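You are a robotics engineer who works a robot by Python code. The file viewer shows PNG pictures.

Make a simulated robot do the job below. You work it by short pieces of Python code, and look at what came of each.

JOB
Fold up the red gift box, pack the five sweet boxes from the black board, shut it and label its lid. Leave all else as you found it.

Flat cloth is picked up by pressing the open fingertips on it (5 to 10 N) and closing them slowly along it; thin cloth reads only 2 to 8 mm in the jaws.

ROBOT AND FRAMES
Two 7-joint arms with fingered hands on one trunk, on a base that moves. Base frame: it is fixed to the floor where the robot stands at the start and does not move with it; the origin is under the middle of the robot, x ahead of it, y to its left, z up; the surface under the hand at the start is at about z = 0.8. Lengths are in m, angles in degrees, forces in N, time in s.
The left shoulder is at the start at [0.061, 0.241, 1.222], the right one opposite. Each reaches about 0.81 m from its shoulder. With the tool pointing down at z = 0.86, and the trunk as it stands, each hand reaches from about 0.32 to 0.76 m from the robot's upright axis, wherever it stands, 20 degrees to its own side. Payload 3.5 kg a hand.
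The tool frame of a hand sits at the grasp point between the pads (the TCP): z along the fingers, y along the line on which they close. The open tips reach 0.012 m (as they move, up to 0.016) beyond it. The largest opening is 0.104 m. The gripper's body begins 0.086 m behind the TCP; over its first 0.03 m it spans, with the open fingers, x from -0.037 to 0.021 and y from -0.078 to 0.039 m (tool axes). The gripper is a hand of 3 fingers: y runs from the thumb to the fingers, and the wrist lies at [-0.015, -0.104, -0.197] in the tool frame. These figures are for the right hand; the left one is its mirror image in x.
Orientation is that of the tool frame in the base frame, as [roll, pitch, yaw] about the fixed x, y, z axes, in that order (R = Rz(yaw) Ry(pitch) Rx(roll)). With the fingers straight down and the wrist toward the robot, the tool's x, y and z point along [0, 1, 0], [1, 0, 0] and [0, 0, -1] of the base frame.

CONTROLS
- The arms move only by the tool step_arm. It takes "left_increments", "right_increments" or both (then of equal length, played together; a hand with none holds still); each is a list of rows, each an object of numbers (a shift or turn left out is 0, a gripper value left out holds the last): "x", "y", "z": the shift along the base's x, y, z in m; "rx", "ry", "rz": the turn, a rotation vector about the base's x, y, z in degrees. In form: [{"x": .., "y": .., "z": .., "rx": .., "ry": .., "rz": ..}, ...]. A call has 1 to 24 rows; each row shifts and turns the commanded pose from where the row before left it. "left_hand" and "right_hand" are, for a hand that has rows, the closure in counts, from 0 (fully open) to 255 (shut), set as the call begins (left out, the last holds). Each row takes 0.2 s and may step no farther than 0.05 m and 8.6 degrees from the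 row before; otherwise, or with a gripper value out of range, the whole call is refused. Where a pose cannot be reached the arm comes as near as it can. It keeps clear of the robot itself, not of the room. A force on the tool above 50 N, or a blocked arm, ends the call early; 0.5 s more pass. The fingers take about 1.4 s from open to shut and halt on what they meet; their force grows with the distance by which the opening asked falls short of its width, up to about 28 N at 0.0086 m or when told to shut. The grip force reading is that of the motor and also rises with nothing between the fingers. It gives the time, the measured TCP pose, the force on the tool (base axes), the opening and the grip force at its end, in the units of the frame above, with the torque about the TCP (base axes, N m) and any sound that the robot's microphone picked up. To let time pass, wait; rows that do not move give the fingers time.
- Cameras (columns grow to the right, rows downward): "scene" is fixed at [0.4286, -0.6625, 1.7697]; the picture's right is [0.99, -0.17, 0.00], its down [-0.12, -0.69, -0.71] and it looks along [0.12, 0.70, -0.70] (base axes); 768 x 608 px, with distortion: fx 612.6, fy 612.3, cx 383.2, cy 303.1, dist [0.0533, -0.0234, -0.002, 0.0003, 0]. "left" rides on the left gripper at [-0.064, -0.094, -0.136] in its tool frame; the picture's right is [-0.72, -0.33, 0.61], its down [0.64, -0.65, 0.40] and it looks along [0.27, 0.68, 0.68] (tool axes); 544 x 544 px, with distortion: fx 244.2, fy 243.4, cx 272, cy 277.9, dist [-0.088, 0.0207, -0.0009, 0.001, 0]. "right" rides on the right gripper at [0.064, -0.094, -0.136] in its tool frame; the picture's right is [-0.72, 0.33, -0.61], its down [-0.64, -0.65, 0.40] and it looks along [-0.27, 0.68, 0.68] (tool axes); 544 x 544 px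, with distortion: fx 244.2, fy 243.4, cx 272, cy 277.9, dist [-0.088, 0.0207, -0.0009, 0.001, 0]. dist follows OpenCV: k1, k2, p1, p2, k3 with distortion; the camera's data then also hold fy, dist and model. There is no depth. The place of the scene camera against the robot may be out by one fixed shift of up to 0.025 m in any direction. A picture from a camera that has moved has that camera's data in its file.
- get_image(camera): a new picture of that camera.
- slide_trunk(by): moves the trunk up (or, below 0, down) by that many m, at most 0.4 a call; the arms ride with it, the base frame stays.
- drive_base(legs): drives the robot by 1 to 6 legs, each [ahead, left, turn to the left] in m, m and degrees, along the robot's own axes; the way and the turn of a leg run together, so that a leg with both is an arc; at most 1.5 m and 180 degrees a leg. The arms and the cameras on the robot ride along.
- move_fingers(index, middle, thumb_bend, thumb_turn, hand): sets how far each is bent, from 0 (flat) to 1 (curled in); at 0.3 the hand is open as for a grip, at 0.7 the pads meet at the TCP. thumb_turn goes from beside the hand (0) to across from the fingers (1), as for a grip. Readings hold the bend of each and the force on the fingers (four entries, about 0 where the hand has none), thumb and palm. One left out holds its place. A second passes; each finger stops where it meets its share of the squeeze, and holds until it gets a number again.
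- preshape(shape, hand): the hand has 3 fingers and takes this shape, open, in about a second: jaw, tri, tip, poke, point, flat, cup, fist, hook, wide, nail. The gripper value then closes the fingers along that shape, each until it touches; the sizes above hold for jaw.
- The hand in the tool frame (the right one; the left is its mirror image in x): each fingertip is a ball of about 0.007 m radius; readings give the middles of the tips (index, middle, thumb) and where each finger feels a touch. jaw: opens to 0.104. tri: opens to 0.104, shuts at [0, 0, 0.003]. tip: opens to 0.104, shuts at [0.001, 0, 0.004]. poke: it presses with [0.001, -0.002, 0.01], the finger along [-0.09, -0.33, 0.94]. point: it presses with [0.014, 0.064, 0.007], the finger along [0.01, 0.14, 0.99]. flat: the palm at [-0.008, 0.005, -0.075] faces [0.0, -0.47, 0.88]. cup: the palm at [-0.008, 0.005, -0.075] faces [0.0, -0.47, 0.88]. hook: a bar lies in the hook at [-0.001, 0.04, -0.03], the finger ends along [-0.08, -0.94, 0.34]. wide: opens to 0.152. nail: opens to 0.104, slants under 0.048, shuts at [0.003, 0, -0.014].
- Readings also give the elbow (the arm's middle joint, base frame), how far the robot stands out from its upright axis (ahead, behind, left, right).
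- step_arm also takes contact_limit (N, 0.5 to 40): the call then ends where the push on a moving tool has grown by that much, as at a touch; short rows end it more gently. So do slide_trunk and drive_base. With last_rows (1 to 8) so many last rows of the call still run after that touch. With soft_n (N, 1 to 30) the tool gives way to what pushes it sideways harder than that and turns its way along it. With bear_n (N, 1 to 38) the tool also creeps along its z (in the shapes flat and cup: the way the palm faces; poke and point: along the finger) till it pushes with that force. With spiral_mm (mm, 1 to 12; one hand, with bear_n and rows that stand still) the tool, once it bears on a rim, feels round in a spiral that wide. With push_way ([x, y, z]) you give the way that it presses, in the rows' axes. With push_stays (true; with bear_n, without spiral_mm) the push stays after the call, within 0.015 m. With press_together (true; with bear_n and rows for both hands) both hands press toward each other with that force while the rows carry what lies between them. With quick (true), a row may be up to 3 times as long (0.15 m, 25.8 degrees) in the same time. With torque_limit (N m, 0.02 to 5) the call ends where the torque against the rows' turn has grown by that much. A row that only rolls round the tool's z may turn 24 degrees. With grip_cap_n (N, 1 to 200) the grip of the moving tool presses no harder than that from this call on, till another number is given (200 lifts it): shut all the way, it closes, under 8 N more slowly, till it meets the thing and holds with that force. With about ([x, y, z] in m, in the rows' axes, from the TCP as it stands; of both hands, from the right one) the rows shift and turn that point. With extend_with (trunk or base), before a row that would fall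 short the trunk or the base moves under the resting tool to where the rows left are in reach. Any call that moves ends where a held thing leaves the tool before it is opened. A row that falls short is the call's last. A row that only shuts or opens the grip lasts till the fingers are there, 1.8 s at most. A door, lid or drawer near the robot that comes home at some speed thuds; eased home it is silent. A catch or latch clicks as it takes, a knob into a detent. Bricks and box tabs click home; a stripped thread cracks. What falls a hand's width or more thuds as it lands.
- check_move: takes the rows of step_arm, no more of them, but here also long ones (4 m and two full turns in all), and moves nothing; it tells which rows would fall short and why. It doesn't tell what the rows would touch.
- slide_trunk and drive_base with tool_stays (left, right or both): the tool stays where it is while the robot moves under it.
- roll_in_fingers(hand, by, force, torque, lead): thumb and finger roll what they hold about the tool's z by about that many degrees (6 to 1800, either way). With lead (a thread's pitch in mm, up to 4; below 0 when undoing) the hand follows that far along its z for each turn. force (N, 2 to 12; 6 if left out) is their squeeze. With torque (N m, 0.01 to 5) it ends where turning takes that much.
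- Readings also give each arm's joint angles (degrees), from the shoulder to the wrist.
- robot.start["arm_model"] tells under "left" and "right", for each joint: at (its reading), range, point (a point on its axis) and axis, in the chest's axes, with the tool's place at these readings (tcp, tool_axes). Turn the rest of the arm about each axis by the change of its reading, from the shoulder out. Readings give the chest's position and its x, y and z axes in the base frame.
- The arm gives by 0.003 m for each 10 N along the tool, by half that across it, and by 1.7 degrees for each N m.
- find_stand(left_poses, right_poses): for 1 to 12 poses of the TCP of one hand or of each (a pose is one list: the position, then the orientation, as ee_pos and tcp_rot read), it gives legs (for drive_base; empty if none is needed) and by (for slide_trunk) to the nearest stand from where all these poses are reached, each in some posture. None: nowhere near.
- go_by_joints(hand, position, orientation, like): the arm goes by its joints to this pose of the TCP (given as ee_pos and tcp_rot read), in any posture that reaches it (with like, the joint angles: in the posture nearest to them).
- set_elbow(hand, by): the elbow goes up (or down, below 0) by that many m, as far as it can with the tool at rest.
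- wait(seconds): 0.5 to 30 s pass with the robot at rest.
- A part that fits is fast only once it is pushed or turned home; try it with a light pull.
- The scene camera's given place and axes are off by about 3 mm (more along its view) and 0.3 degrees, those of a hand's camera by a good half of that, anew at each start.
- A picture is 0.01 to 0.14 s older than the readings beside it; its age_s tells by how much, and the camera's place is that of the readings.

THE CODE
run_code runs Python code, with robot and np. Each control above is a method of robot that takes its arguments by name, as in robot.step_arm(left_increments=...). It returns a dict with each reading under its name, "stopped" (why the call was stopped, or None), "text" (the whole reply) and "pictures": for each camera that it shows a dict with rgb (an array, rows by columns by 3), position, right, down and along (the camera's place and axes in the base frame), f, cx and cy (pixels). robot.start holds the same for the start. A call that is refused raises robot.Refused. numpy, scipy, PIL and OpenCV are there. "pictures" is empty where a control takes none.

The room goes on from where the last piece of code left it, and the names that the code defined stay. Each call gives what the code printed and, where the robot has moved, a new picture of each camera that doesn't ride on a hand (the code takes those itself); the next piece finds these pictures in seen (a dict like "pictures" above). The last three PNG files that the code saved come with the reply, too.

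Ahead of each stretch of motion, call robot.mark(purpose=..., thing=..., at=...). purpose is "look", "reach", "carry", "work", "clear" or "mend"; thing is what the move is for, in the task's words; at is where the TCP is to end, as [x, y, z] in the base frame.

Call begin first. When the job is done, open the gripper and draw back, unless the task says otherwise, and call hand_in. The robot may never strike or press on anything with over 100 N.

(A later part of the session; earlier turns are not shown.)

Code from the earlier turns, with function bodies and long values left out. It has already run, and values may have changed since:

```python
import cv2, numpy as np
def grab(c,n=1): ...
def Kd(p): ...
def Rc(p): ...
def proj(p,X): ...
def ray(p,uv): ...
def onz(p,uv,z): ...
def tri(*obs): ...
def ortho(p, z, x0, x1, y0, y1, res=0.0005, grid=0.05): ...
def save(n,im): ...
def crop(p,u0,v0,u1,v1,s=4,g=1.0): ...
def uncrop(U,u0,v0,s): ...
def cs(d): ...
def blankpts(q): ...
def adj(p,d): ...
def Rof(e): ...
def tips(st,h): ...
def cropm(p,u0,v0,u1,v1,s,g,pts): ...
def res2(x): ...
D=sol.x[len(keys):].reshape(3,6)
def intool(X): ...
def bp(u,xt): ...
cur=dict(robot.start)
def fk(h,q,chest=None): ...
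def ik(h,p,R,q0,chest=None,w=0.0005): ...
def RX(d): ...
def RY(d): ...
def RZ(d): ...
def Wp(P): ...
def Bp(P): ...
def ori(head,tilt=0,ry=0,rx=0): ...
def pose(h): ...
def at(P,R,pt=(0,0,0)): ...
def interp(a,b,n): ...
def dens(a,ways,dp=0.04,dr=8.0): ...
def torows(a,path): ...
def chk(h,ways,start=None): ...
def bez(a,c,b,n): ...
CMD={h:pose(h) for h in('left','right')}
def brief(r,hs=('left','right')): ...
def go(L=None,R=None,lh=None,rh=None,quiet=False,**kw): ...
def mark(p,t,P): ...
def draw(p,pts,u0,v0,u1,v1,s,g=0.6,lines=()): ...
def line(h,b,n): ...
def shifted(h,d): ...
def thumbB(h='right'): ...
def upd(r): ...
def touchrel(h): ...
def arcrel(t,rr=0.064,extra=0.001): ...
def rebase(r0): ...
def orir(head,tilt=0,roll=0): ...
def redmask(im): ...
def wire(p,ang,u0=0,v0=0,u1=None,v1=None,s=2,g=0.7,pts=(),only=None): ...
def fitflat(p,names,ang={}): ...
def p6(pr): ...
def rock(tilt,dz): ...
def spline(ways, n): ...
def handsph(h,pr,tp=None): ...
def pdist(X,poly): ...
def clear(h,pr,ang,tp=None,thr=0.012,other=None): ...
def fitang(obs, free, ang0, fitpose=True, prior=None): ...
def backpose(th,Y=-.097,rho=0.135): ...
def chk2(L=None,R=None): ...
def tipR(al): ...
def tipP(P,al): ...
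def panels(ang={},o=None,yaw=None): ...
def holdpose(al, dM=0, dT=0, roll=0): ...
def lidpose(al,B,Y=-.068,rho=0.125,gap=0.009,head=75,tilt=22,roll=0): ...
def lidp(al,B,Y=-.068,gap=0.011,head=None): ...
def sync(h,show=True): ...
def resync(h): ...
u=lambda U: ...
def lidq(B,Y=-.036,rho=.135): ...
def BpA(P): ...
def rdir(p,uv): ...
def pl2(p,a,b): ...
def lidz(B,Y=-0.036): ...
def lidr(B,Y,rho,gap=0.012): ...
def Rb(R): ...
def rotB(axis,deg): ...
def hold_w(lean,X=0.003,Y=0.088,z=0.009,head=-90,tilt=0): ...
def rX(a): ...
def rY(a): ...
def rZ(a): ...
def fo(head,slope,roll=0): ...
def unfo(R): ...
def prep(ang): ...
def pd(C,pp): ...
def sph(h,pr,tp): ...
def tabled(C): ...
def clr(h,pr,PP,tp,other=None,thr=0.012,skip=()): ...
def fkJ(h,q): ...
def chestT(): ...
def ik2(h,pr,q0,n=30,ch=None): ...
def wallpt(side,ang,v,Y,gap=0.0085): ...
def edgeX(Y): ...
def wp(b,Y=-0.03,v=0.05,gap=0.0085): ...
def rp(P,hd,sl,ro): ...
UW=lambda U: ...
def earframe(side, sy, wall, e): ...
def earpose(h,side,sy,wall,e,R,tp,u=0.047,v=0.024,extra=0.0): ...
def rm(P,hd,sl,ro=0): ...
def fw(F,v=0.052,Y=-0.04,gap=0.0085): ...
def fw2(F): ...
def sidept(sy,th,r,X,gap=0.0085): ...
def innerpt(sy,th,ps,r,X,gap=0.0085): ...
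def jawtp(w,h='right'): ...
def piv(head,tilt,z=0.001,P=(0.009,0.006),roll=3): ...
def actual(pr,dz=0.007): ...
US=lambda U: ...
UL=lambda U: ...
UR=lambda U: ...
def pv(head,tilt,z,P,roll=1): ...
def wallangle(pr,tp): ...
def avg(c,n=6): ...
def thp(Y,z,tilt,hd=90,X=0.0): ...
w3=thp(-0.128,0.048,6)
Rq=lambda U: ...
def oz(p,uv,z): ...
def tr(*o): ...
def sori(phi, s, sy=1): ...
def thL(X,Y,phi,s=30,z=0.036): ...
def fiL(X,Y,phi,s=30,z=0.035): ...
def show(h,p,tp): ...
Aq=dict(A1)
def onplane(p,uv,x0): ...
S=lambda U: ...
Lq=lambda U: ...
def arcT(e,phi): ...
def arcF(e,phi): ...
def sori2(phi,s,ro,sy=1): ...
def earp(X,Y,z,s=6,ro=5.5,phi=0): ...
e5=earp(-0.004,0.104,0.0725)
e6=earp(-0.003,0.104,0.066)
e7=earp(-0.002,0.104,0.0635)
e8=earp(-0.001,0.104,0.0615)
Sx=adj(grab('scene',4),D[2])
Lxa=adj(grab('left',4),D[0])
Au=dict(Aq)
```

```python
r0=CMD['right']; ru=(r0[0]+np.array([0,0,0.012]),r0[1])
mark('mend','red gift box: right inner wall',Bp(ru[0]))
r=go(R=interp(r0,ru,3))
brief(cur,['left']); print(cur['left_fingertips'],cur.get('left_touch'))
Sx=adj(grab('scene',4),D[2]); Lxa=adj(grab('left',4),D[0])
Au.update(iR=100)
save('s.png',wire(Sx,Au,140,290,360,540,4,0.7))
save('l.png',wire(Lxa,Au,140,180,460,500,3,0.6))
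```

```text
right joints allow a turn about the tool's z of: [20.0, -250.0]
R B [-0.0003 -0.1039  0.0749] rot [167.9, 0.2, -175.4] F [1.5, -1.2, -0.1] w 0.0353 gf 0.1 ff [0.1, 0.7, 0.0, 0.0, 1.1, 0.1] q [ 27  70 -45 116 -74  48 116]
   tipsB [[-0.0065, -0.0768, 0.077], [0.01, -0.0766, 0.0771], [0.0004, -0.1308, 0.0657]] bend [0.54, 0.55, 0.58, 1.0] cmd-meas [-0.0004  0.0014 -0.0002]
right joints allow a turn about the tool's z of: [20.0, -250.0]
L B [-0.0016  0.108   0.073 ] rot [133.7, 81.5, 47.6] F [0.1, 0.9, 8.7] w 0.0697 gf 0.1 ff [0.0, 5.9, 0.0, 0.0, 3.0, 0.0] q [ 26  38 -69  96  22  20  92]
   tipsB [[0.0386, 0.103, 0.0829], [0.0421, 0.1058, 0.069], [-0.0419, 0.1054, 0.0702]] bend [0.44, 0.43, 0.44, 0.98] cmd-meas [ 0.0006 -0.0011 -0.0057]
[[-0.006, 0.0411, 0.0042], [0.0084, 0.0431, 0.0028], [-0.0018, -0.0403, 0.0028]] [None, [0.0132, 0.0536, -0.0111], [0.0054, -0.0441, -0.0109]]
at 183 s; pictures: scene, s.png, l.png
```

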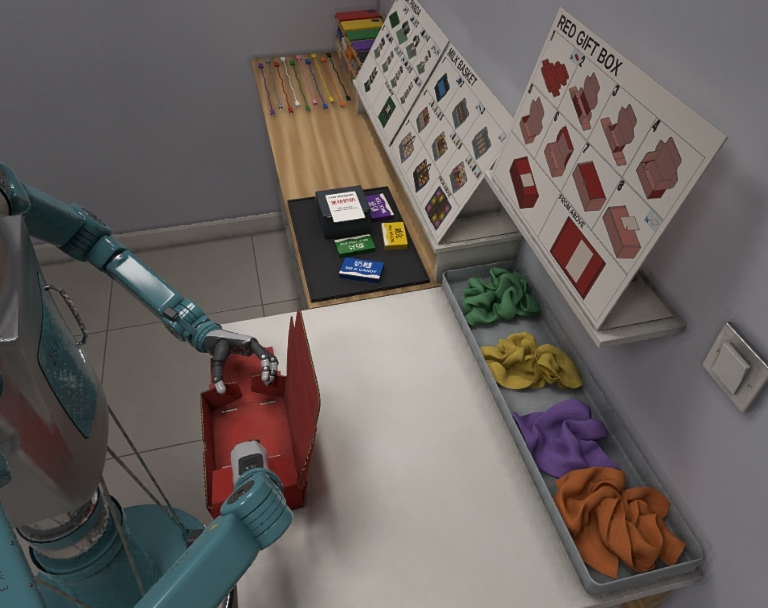

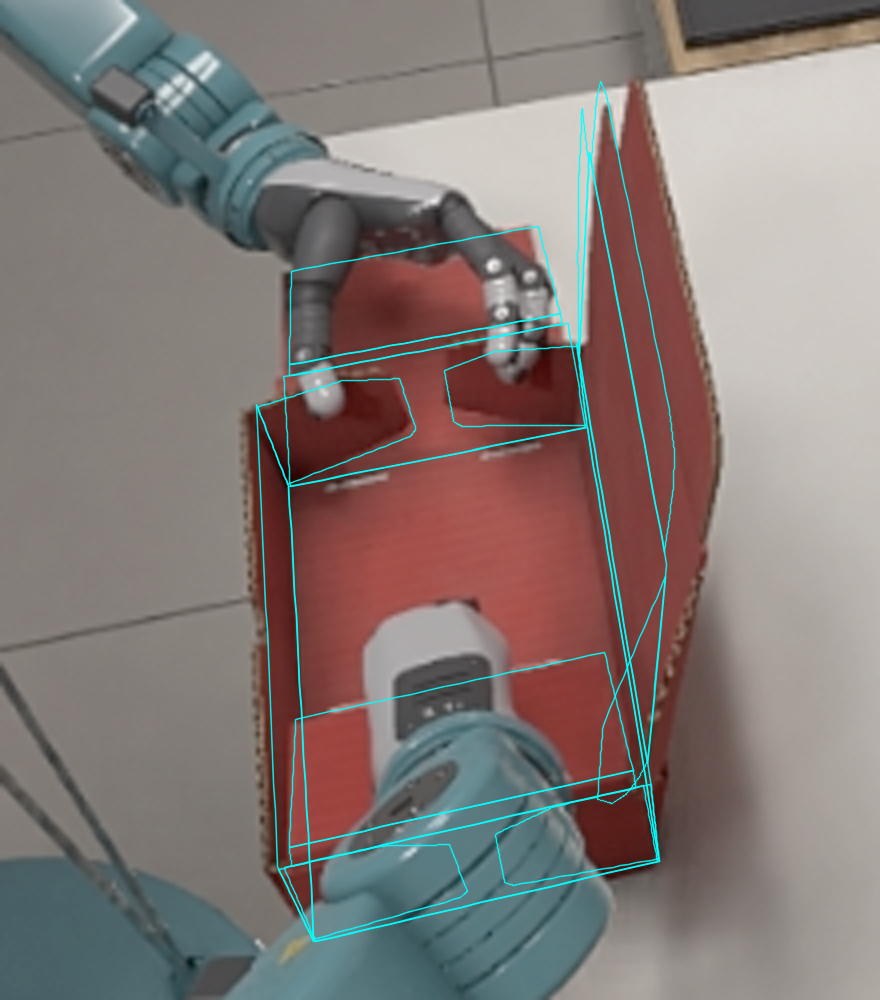

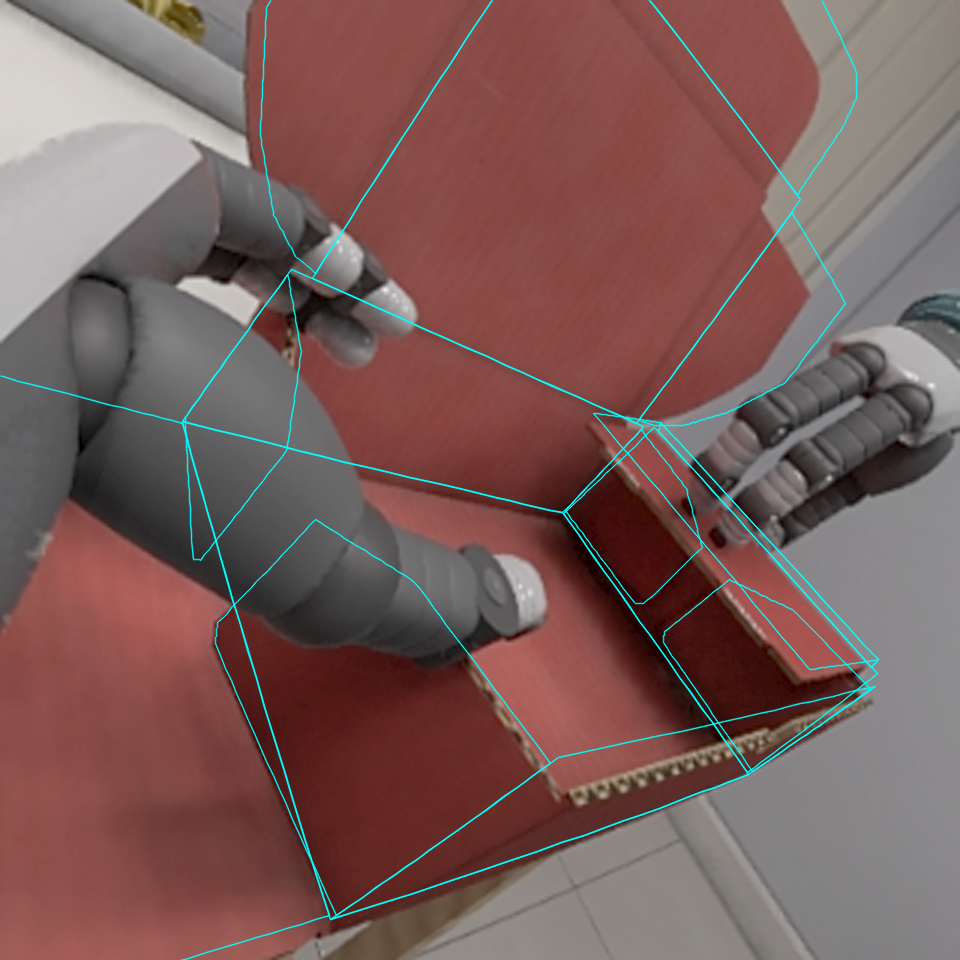

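```python
e9=earp(0.0,0.104,0.0608,6,6.5)
mark('work','red gift box: right inner wall',Bp(w3[0]))
r=go(L=[e9,e9],lh=150,grip_cap_n=6)
if not r.get('stopped'):
    tp=jawtp(0.040)
    w2=thp(-0.1275,0.054,12,90,-0.001); w3=thp(-0.1265,0.049,7,90,-0.001)
    Rs=interp(CMD['right'],w2,3)+interp(w2,w3,3)
    r=go(R=Rs)
brief(cur,['left'])
Sx=adj(grab('scene',4),D[2]); Lxa=adj(grab('left',4),D[0])
Au.update(iR=125)
save('s.png',wire(Sx,Au,140,290,360,540,4,0.7))
save('l.png',wire(Lxa,Au,140,180,460,500,3,0.6))
```

```text
left joints allow a turn about the tool's z of: [100.0, -210.0]
L B [-0.0008  0.1084  0.0722] rot [128.5, 80.7, 42.4] F [-0.6, 0.9, 8.6] w 0.0567 gf 1.3 ff [0.0, 6.2, 0.0, 0.1, 2.2, 0.1] q [ 26  38 -68  95  22  21  92]
   tipsB [[0.0344, 0.1034, 0.0826], [0.0366, 0.1051, 0.067], [-0.0347, 0.1053, 0.0696]] bend [0.48, 0.47, 0.49, 0.99] cmd-meas [ 0.0007 -0.0014 -0.0056]
right joints allow a turn about the tool's z of: [30.0, -250.0]
R B [-0.0007 -0.099   0.0567] rot [173.0, 0.2, -176.0] F [1.2, -1.3, 2.0] w 0.0414 gf 0.0 ff [0.3, 1.0, 0.1, 0.0, 2.0, 0.0] q [ 29  67 -48 116 -84  49 125]
   tipsB [[-0.0066, -0.0718, 0.0564], [0.01, -0.0704, 0.0552], [-0.0012, -0.1277, 0.0504]] bend [0.54, 0.54, 0.52, 1.0] cmd-meas [-0.0003 -0.0003 -0.0013]
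right joints allow a turn about the tool's z of: [30.0, -250.0]
L B [-0.0008  0.1083  0.0724] rot [128.7, 80.9, 42.6] F [-2.1, 0.8, 8.4] w 0.06 gf 0.6 ff [0.0, 5.6, 0.0, 0.0, 3.0, 0.0] q [ 26  38 -69  95  22  21  92]
   tipsB [[0.0348, 0.1036, 0.0828], [0.0375, 0.1053, 0.0679], [-0.0364, 0.1049, 0.0699]] bend [0.47, 0.46, 0.47, 0.99] cmd-meas [ 0.0007 -0.0013 -0.0058]
at 186 s; pictures: scene, s.png, l.png
```

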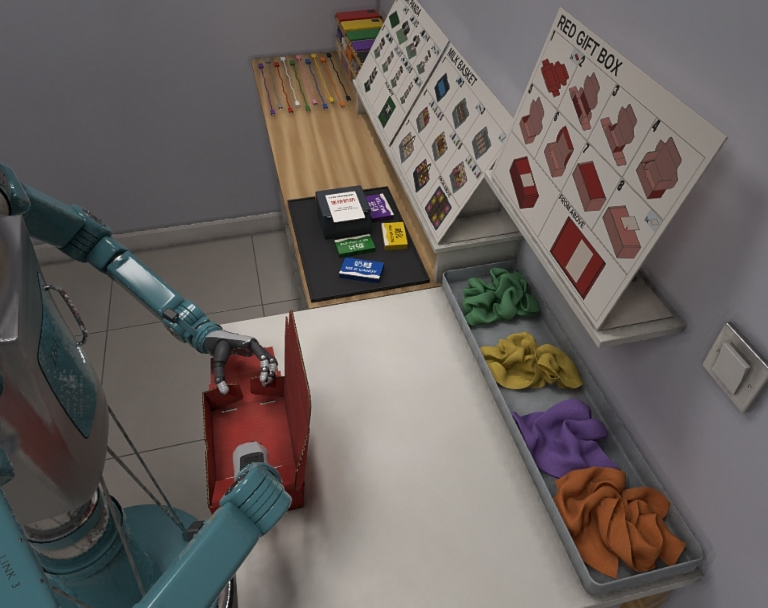

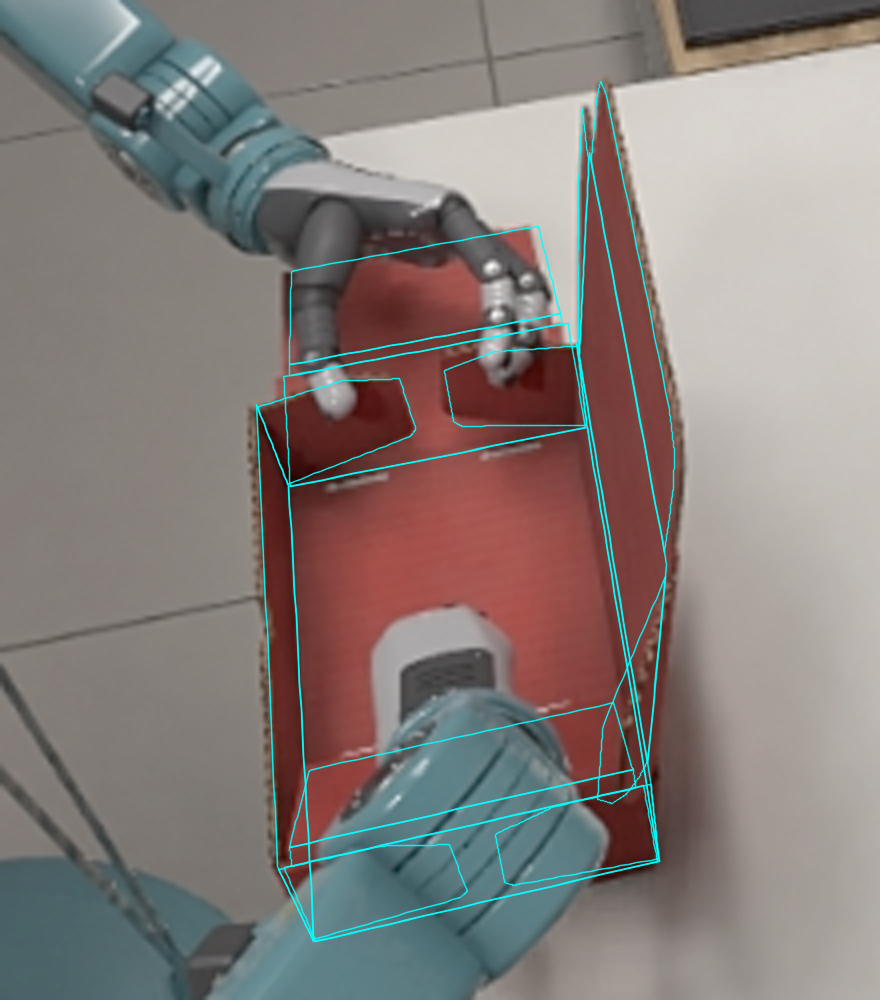

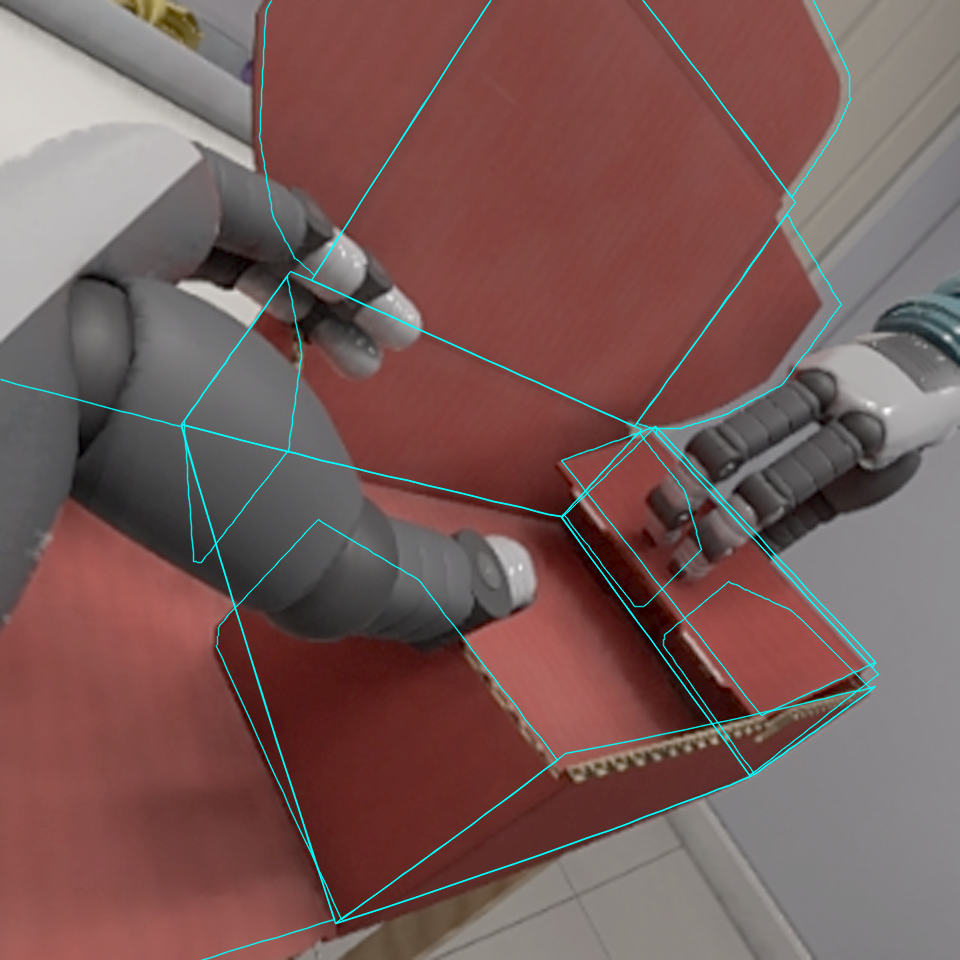

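```python
Z0=np.zeros(3)
c1=at(np.array([-0.002,-0.1065,0.047]),ori(90,6.5),Z0); c2=at(np.array([-0.002,-0.1135,0.040]),ori(90,6),Z0); c3=at(np.array([-0.002,-0.1145,0.036]),ori(90,6),Z0)
mark('work','red gift box: right inner wall',Bp(c3[0]))
r=go(R=[c1,c2,c3,c3,c3],rh=255,grip_cap_n=200)
print([l for l in r['text'].split('\n') if 'ound' in l or 'click' in l or 'heard' in l])
brief(cur,['left'])
Sx=adj(grab('scene',4),D[2]); Lxa=adj(grab('left',4),D[0]); Rxa=adj(grab('right',4),D[1])
save('l.png',crop(Lxa,290,280,470,460,5,0.5))
save('r.png',crop(Rxa,60,150,420,480,3,0.5))
```

```text
right joints allow a turn about the tool's z of: [30.0, -250.0]
R B [-0.0012 -0.114   0.0356] rot [174.3, -0.1, -176.0] F [0.1, 0.6, -0.1] w 0.0258 gf 11.4 ff [2.3, 0.1, 0.0, 0.0, 2.1, 0.0] q [ 27  67 -49 114 -84  48 121]
   tipsB [[-0.0077, -0.0968, 0.0339], [0.0096, -0.0954, 0.0342], [-0.0023, -0.1287, 0.0339]] bend [0.63, 0.62, 0.61, 1.0] cmd-meas [-0.0007 -0.0005  0.0004]
[]
right joints allow a turn about the tool's z of: [30.0, -250.0]
L B [-0.0008  0.1084  0.0723] rot [129.2, 81.0, 43.0] F [0.4, 0.9, 7.4] w 0.0601 gf 0.6 ff [0.0, 5.5, 0.0, 0.0, 3.1, 0.0] q [ 26  38 -69  95  22  21  92]
   tipsB [[0.0348, 0.1036, 0.0826], [0.0375, 0.1053, 0.0677], [-0.0364, 0.105, 0.0699]] bend [0.47, 0.46, 0.47, 0.99] cmd-meas [ 0.0007 -0.0014 -0.0057]
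at 188 s; pictures: scene, l.png, r.png
```

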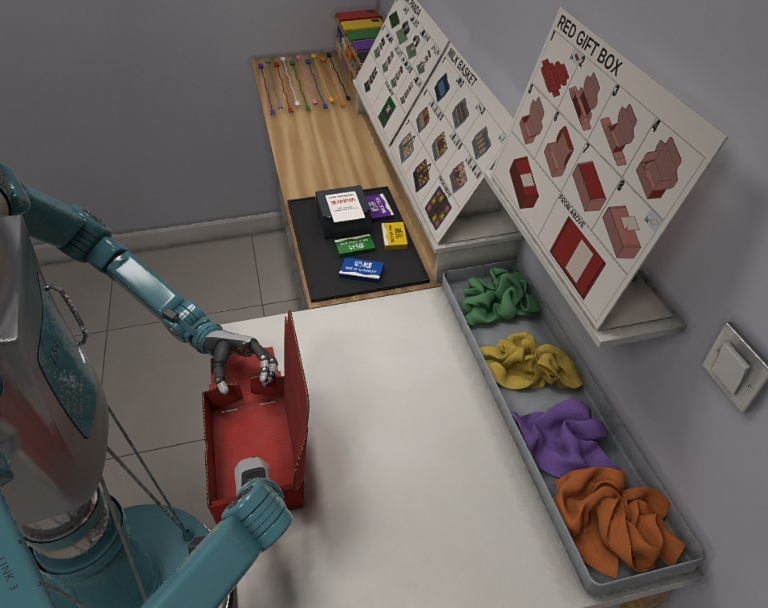

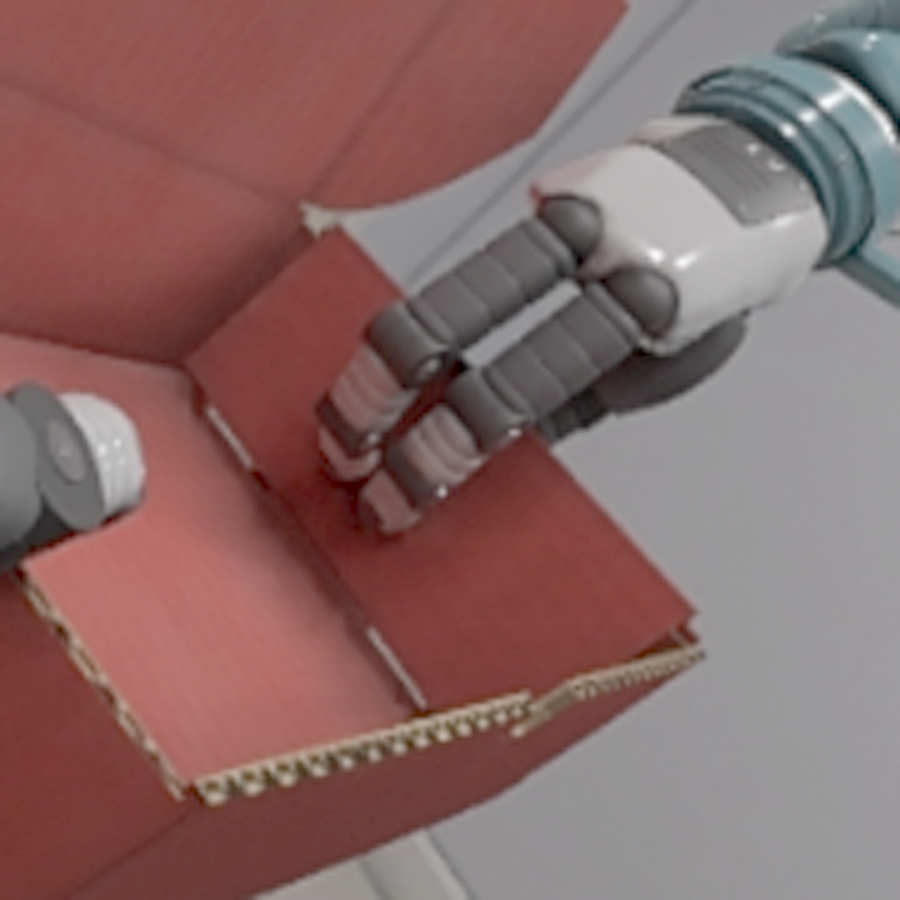

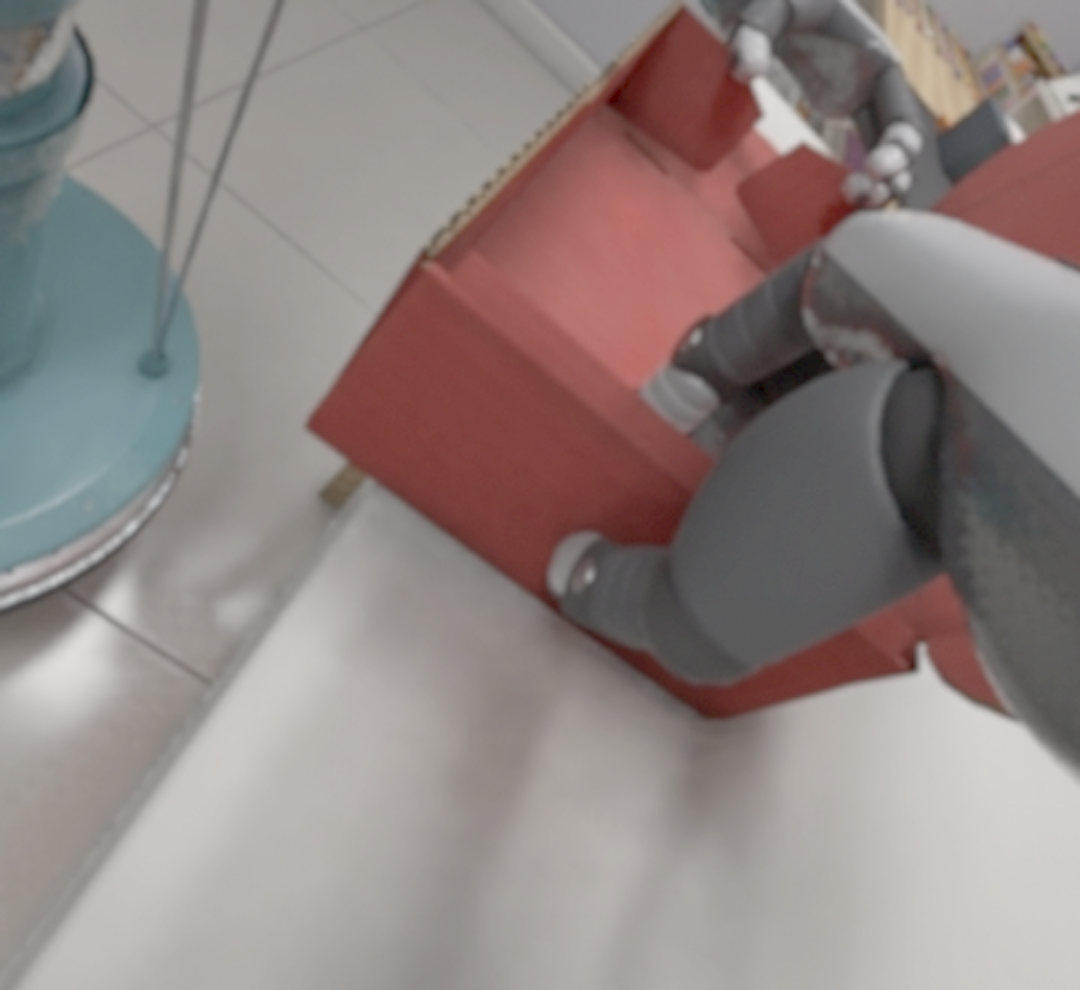

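```python
def snd(r): return [l for l in r['text'].split('\n') if any(k in l.lower() for k in ('sound','click','heard','thud','crack'))]
r=robot.wait(seconds=1.0); upd(r); cur['stopped']=r.get('stopped'); brief(cur); print(snd(r)); print(r.get('right_touch'))
Lxa=adj(grab('left',6),D[0]); Rxa=adj(grab('right',4),D[1])
save('l.png',crop(Lxa,310,310,450,440,7,0.5))
save('r.png',crop(Rxa,140,200,400,420,4,0.5))
```

```text
L B [-0.0006  0.1085  0.0723] rot [129.6, 80.9, 43.5] F [0.6, 1.3, 9.1] w 0.0598 gf 0.5 ff [0.0, 5.5, 0.1, 0.0, 3.4, 0.1] q [ 26  38 -69  95  22  21  92]
   tipsB [[0.035, 0.1038, 0.0826], [0.0377, 0.1055, 0.0677], [-0.0362, 0.105, 0.0699]] bend [0.47, 0.46, 0.47, 0.99] cmd-meas [ 0.0005 -0.0015 -0.0057]
R B [-0.0028 -0.1171  0.0353] rot [174.4, -0.1, -176.0] F [-0.3, -4.3, 0.2] w 0.0114 gf 28.4 ff [13.2, 5.6, 0.0, 0.0, 23.1, 0.0] q [ 27  67 -49 114 -84  48 121]
   tipsB [[-0.0063, -0.107, 0.0338], [0.007, -0.1062, 0.034], [-0.0027, -0.1246, 0.0342]] bend [0.69, 0.69, 0.65, 1.0] cmd-meas [0.0007 0.0027 0.0007]
[]
[[0.0043, 0.006, 0.0025], [-0.01, 0.0058, 0.0019], [-0.0002, -0.0027, 0.001]]
at 190 s; pictures: scene, l.png, r.png
```

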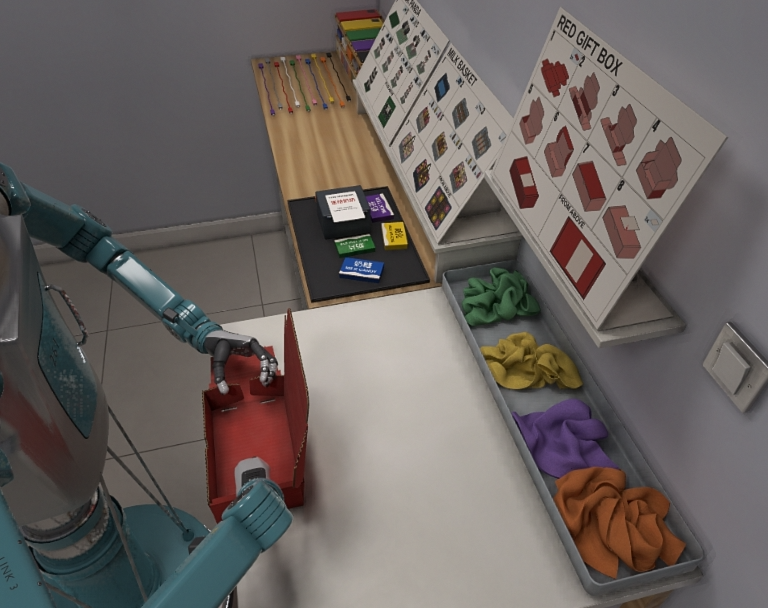

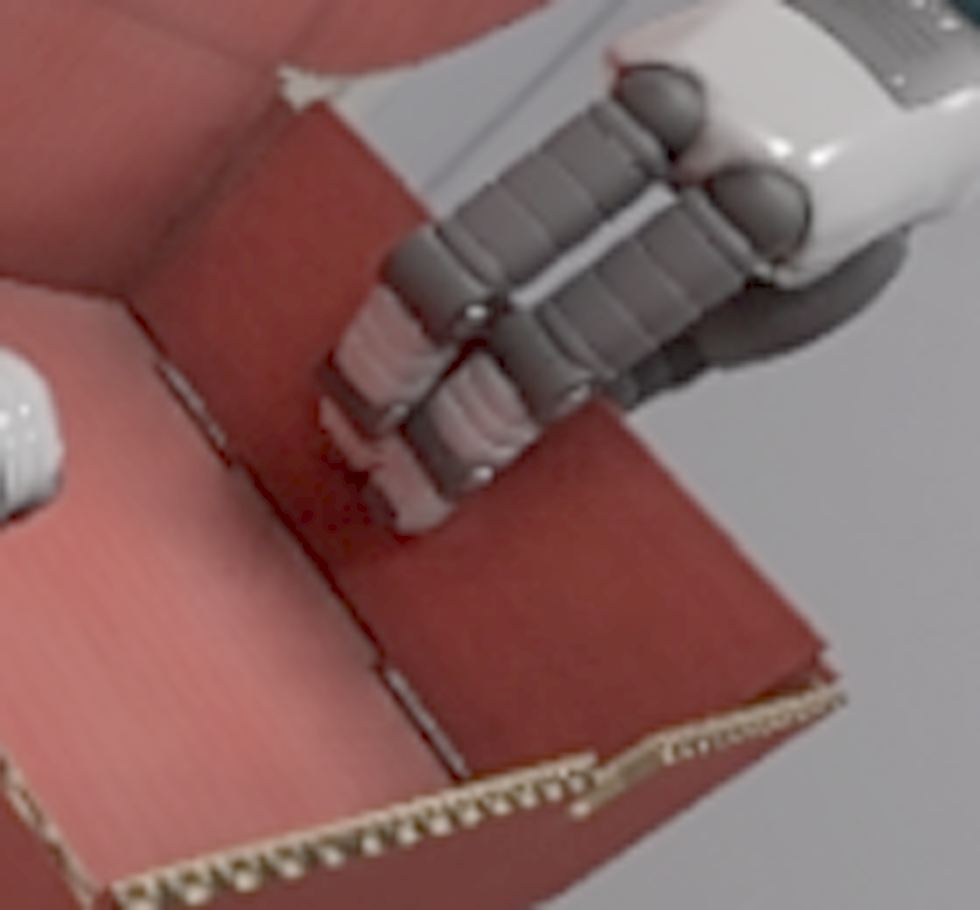

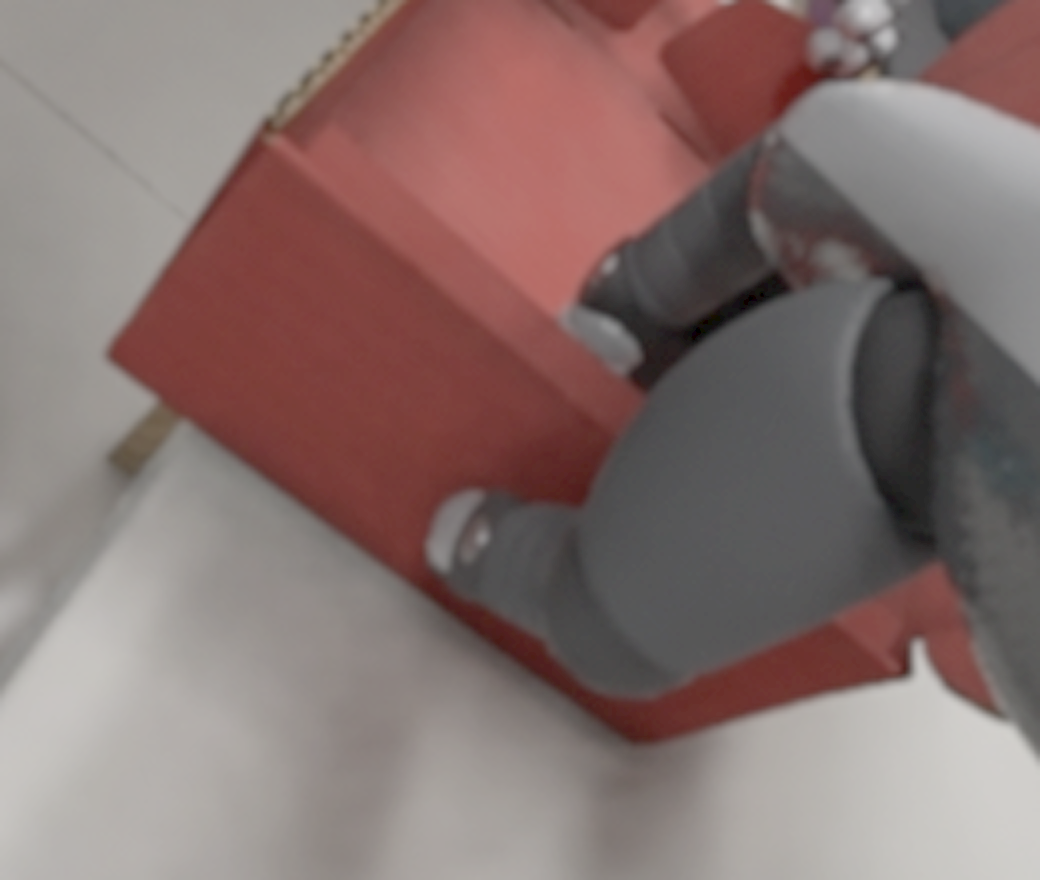

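```python
c4=at(np.array([-0.002,-0.1165,0.033]),ori(90,6),Z0); c5=at(np.array([-0.002,-0.1170,0.030]),ori(90,6),Z0); c6=at(np.array([-0.002,-0.1170,0.028]),ori(90,6),Z0)
r=go(R=[c4,c5,c6,c6])
print(r['text'].split('\n')[-6:]); print(snd(r))
Lxa=adj(grab('left',6),D[0]); Rxa=adj(grab('right',4),D[1])
save('l.png',crop(Lxa,310,310,450,440,7,0.5))
save('r.png',crop(Rxa,140,200,400,420,4,0.5))
```

```text
right joints allow a turn about the tool's z of: [30.0, -250.0]
R B [-0.0019 -0.1166  0.0338] rot [174.1, 0.1, -176.1] F [-0.1, -3.3, 9.3] w 0.0115 gf 27.6 ff [15.5, 6.8, 0.0, 0.0, 25.2, 0.0] q [ 27  67 -49 113 -83  48 119]
   tipsB [[-0.0073, -0.1064, 0.0312], [0.0079, -0.1057, 0.0326], [-0.0027, -0.1242, 0.0329]] bend [0.69, 0.69, 0.65, 1.0] cmd-meas [-0.0001 -0.0004 -0.0058]
["right joints allow a turn about the tool's z of: [30.0, -250.0]", 'trunk travel left (down, up): [-0.319, 0.435]', 'robot x, y, heading: [-0.0704, 0.0021, 12.2]', 'stands out: [0.454, 0.24, 0.477, 0.584]', 'chest position: [-0.0343, 0.009, 1.2251]', 'chest axes: [[0.9718, 0.2072, -0.1122], [-0.2086, 0.978, -0.0002], [0.1097, 0.0235, 0.9937]]']
[]
at 191 s; pictures: scene, l.png, r.png
```

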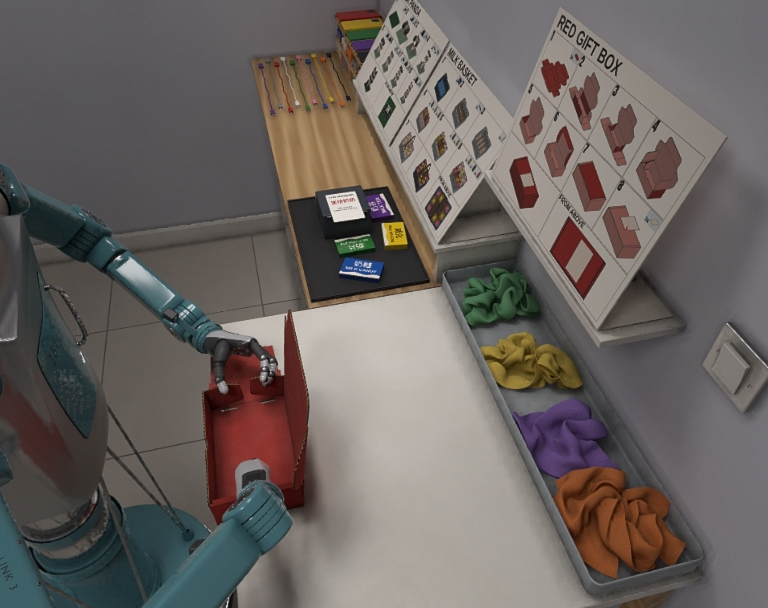

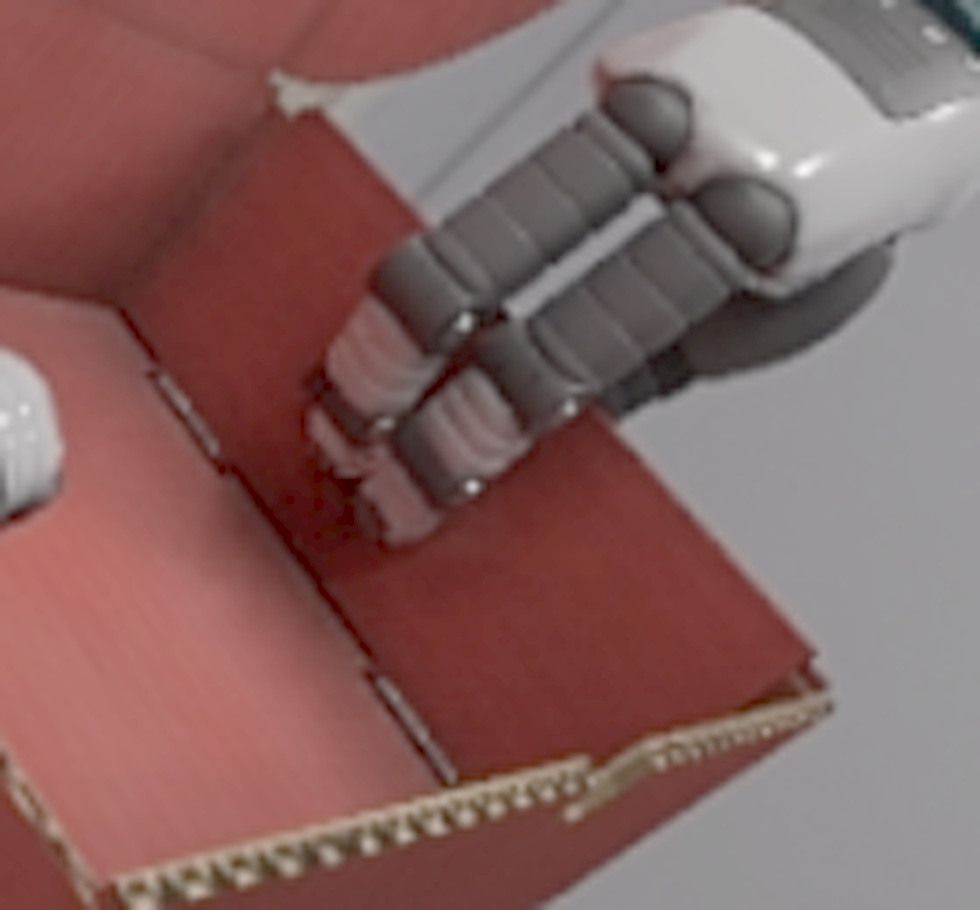

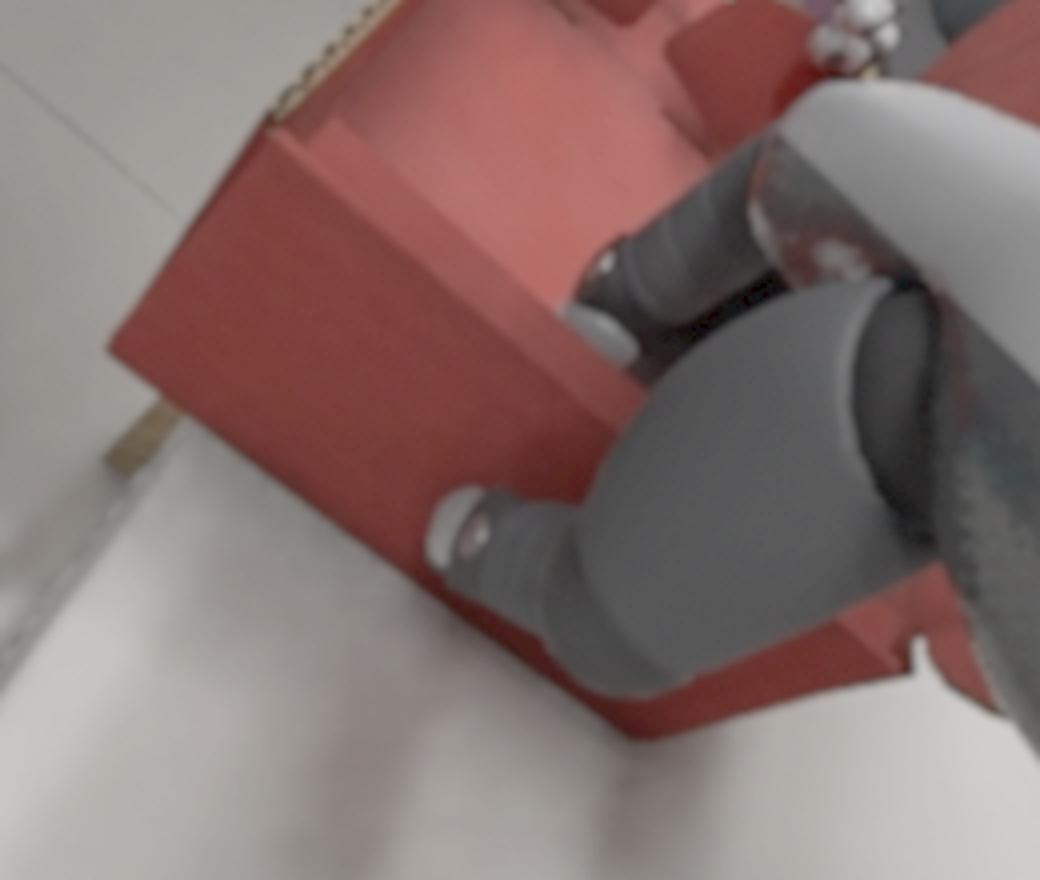

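```python
c7=at(np.array([-0.002,-0.1185,0.026]),ori(90,-8),Z0)
Rs=interp(CMD['right'],c7,5)+[c7]
print(chk2(R=Rs))
r=go(R=Rs)
print(snd(r)); brief(cur,['left']); print(r.get('right_touch'))
Lxa=adj(grab('left',8),D[0]); Rxa=adj(grab('right',4),D[1])
save('l.png',crop(Lxa,310,310,450,440,7,0.5))
save('r.png',crop(Rxa,140,200,400,420,4,0.5))
```

```text
every row is in reach
right fingertips at the last pose, as now bent (base frame): [[0.309, -0.147, 0.822], [0.324, -0.144, 0.823], [0.314, -0.164, 0.828]]
right joints allow a turn about the tool's z of: [20.0, -270.0]
R B [-0.0017 -0.115   0.0336] rot [-172.4, 0.4, -176.1] F [-2.5, 1.5, 12.7] w 0.0115 gf 27.8 ff [18.4, 7.3, 0.0, 0.0, 24.4, 0.0] q [  34   63  -53  118 -104   59  140]
   tipsB [[-0.0058, -0.1067, 0.0297], [0.0082, -0.1055, 0.0312], [-0.0033, -0.1242, 0.0336]] bend [0.7, 0.7, 0.65, 1.0] cmd-meas [-0.0001 -0.0035 -0.0076]
[]
right joints allow a turn about the tool's z of: [20.0, -270.0]
L B [-0.0011  0.1088  0.0723] rot [129.2, 81.0, 43.0] F [0.6, 1.4, 8.4] w 0.0601 gf 0.7 ff [0.0, 5.1, 0.0, 0.0, 3.2, 0.1] q [ 26  38 -69  95  22  21  92]
   tipsB [[0.0345, 0.1041, 0.0826], [0.0372, 0.1057, 0.0677], [-0.0367, 0.1054, 0.0699]] bend [0.47, 0.46, 0.47, 0.99] cmd-meas [ 0.001  -0.0018 -0.0057]
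[[0.005, 0.0051, 0.0036], [-0.0093, 0.0048, 0.0014], [0.0008, -0.0044, 0.0003]]
at 192 s; pictures: scene, l.png, r.png
```

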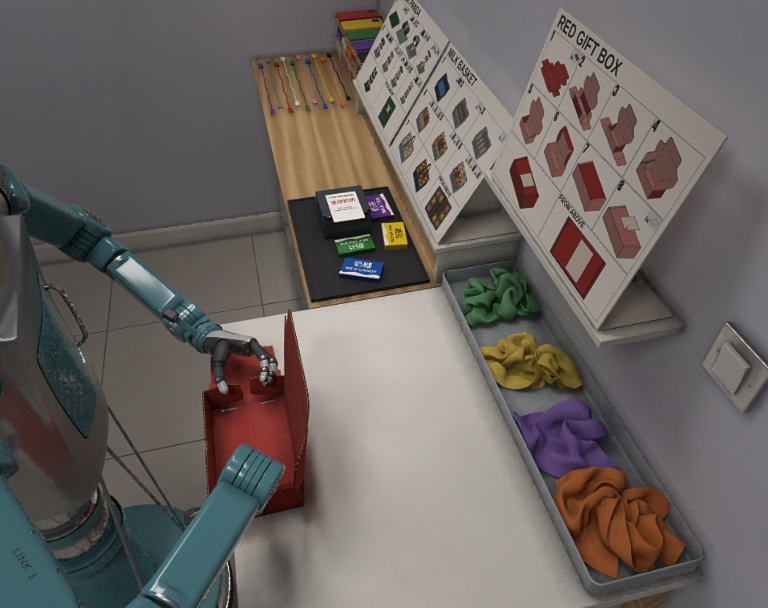

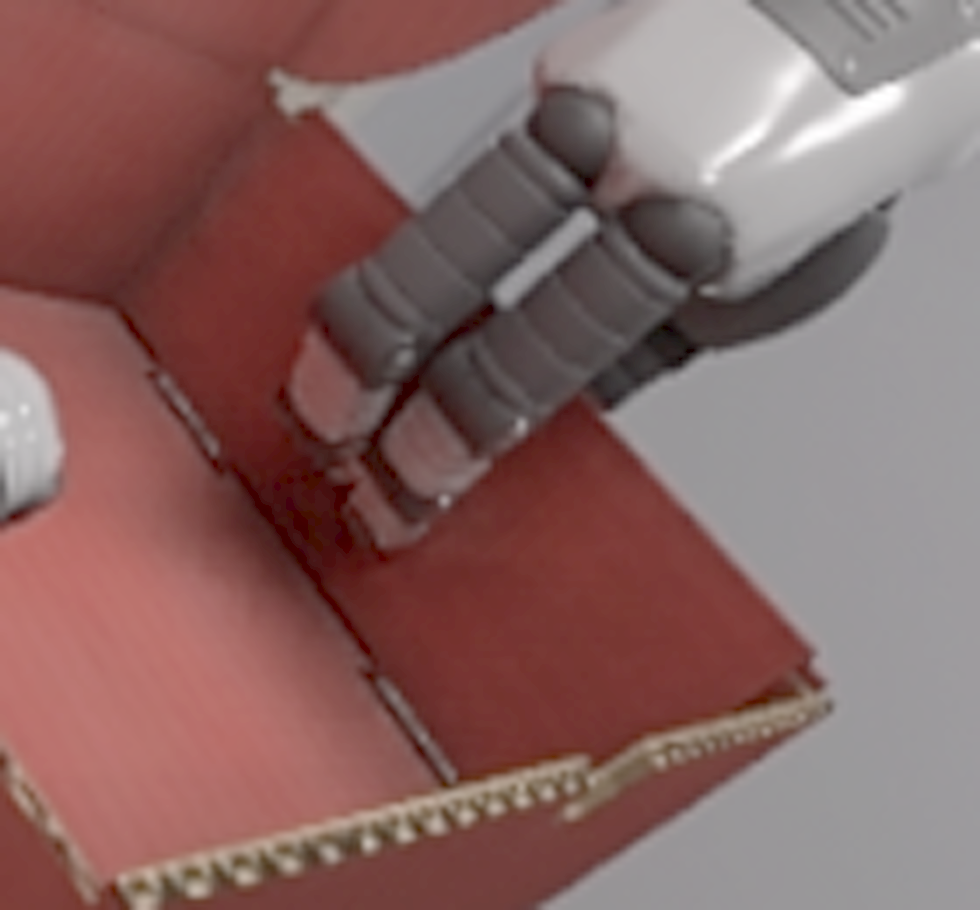

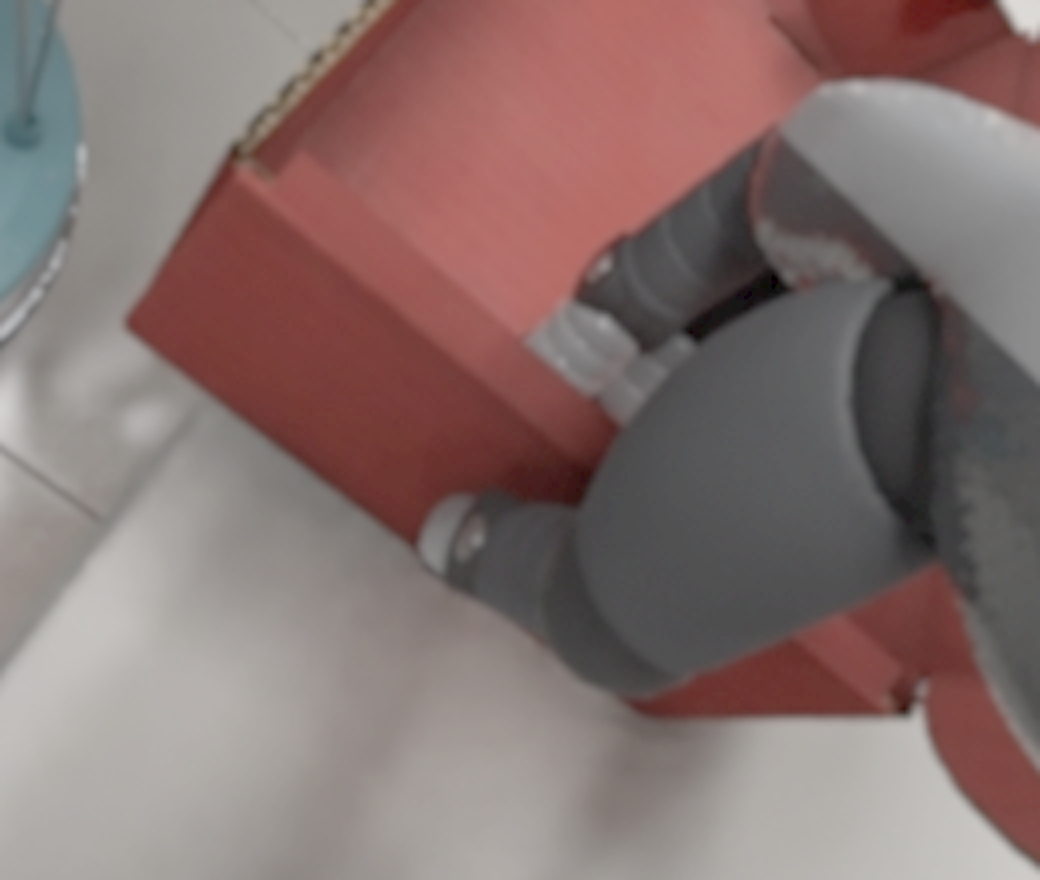

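```python
Lq=lambda U: uncrop(U,310,310,7); Rq=lambda U: uncrop(U,140,200,4)
print('inner top front',np.round(Bp(tr((Lxa,Lq((815,655))),(Rxa,Rq((305,152))))),4))
print('inner top back',np.round(Bp(tr((Lxa,Lq((320,112))),(Rxa,Rq((905,672))))),4))
print('front wall corner',np.round(Bp(tr((Lxa,Lq((828,702))),(Rxa,Rq((238,152))))),4))
for U in [(160,372),(218,452),(380,678),(452,780),(122,310),(300,553),(365,660)]:
    print(U,[np.round(Bp(oz(Lxa,Lq(U),0.8005+z)),4)[:2] for z in (0.003,0.005)])
print('outer bottom',np.round(Bp(oz(Rxa,Rq((127,322)),0.803)),4),np.round(Bp(oz(Rxa,Rq((640,715)),0.803)),4))
Lxa=adj(grab('left',16),D[0])
save('l.png',crop(Lxa,320,345,385,430,14,0.45))
save('l2.png',crop(Lxa,395,385,440,425,20,0.45))
```

```text
inner top front [-0.0662 -0.1051  0.0666]
inner top back [ 0.0663 -0.1086  0.0686]
front wall corner [-0.0726 -0.1094  0.062 ]
(160, 372) [array([ 0.0454, -0.1033]), array([ 0.0432, -0.0981])]
(218, 452) [array([ 0.0246, -0.1034]), array([ 0.0227, -0.0983])]
(380, 678) [array([-0.0272, -0.103 ]), array([-0.0283, -0.0978])]
(452, 780) [array([-0.0477, -0.1023]), array([-0.0485, -0.0972])]
(122, 310) [array([ 0.0631, -0.1066]), array([ 0.0606, -0.1014])]
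(300, 553) [array([ 0.0003, -0.1075]), array([-0.0012, -0.1023])]
(365, 660) [array([-0.0234, -0.1021]), array([-0.0246, -0.097 ])]
outer bottom [-0.0692 -0.1151  0.0025] [ 0.0702 -0.1155  0.0025]
at 192 s; pictures: l.png, l2.png
```

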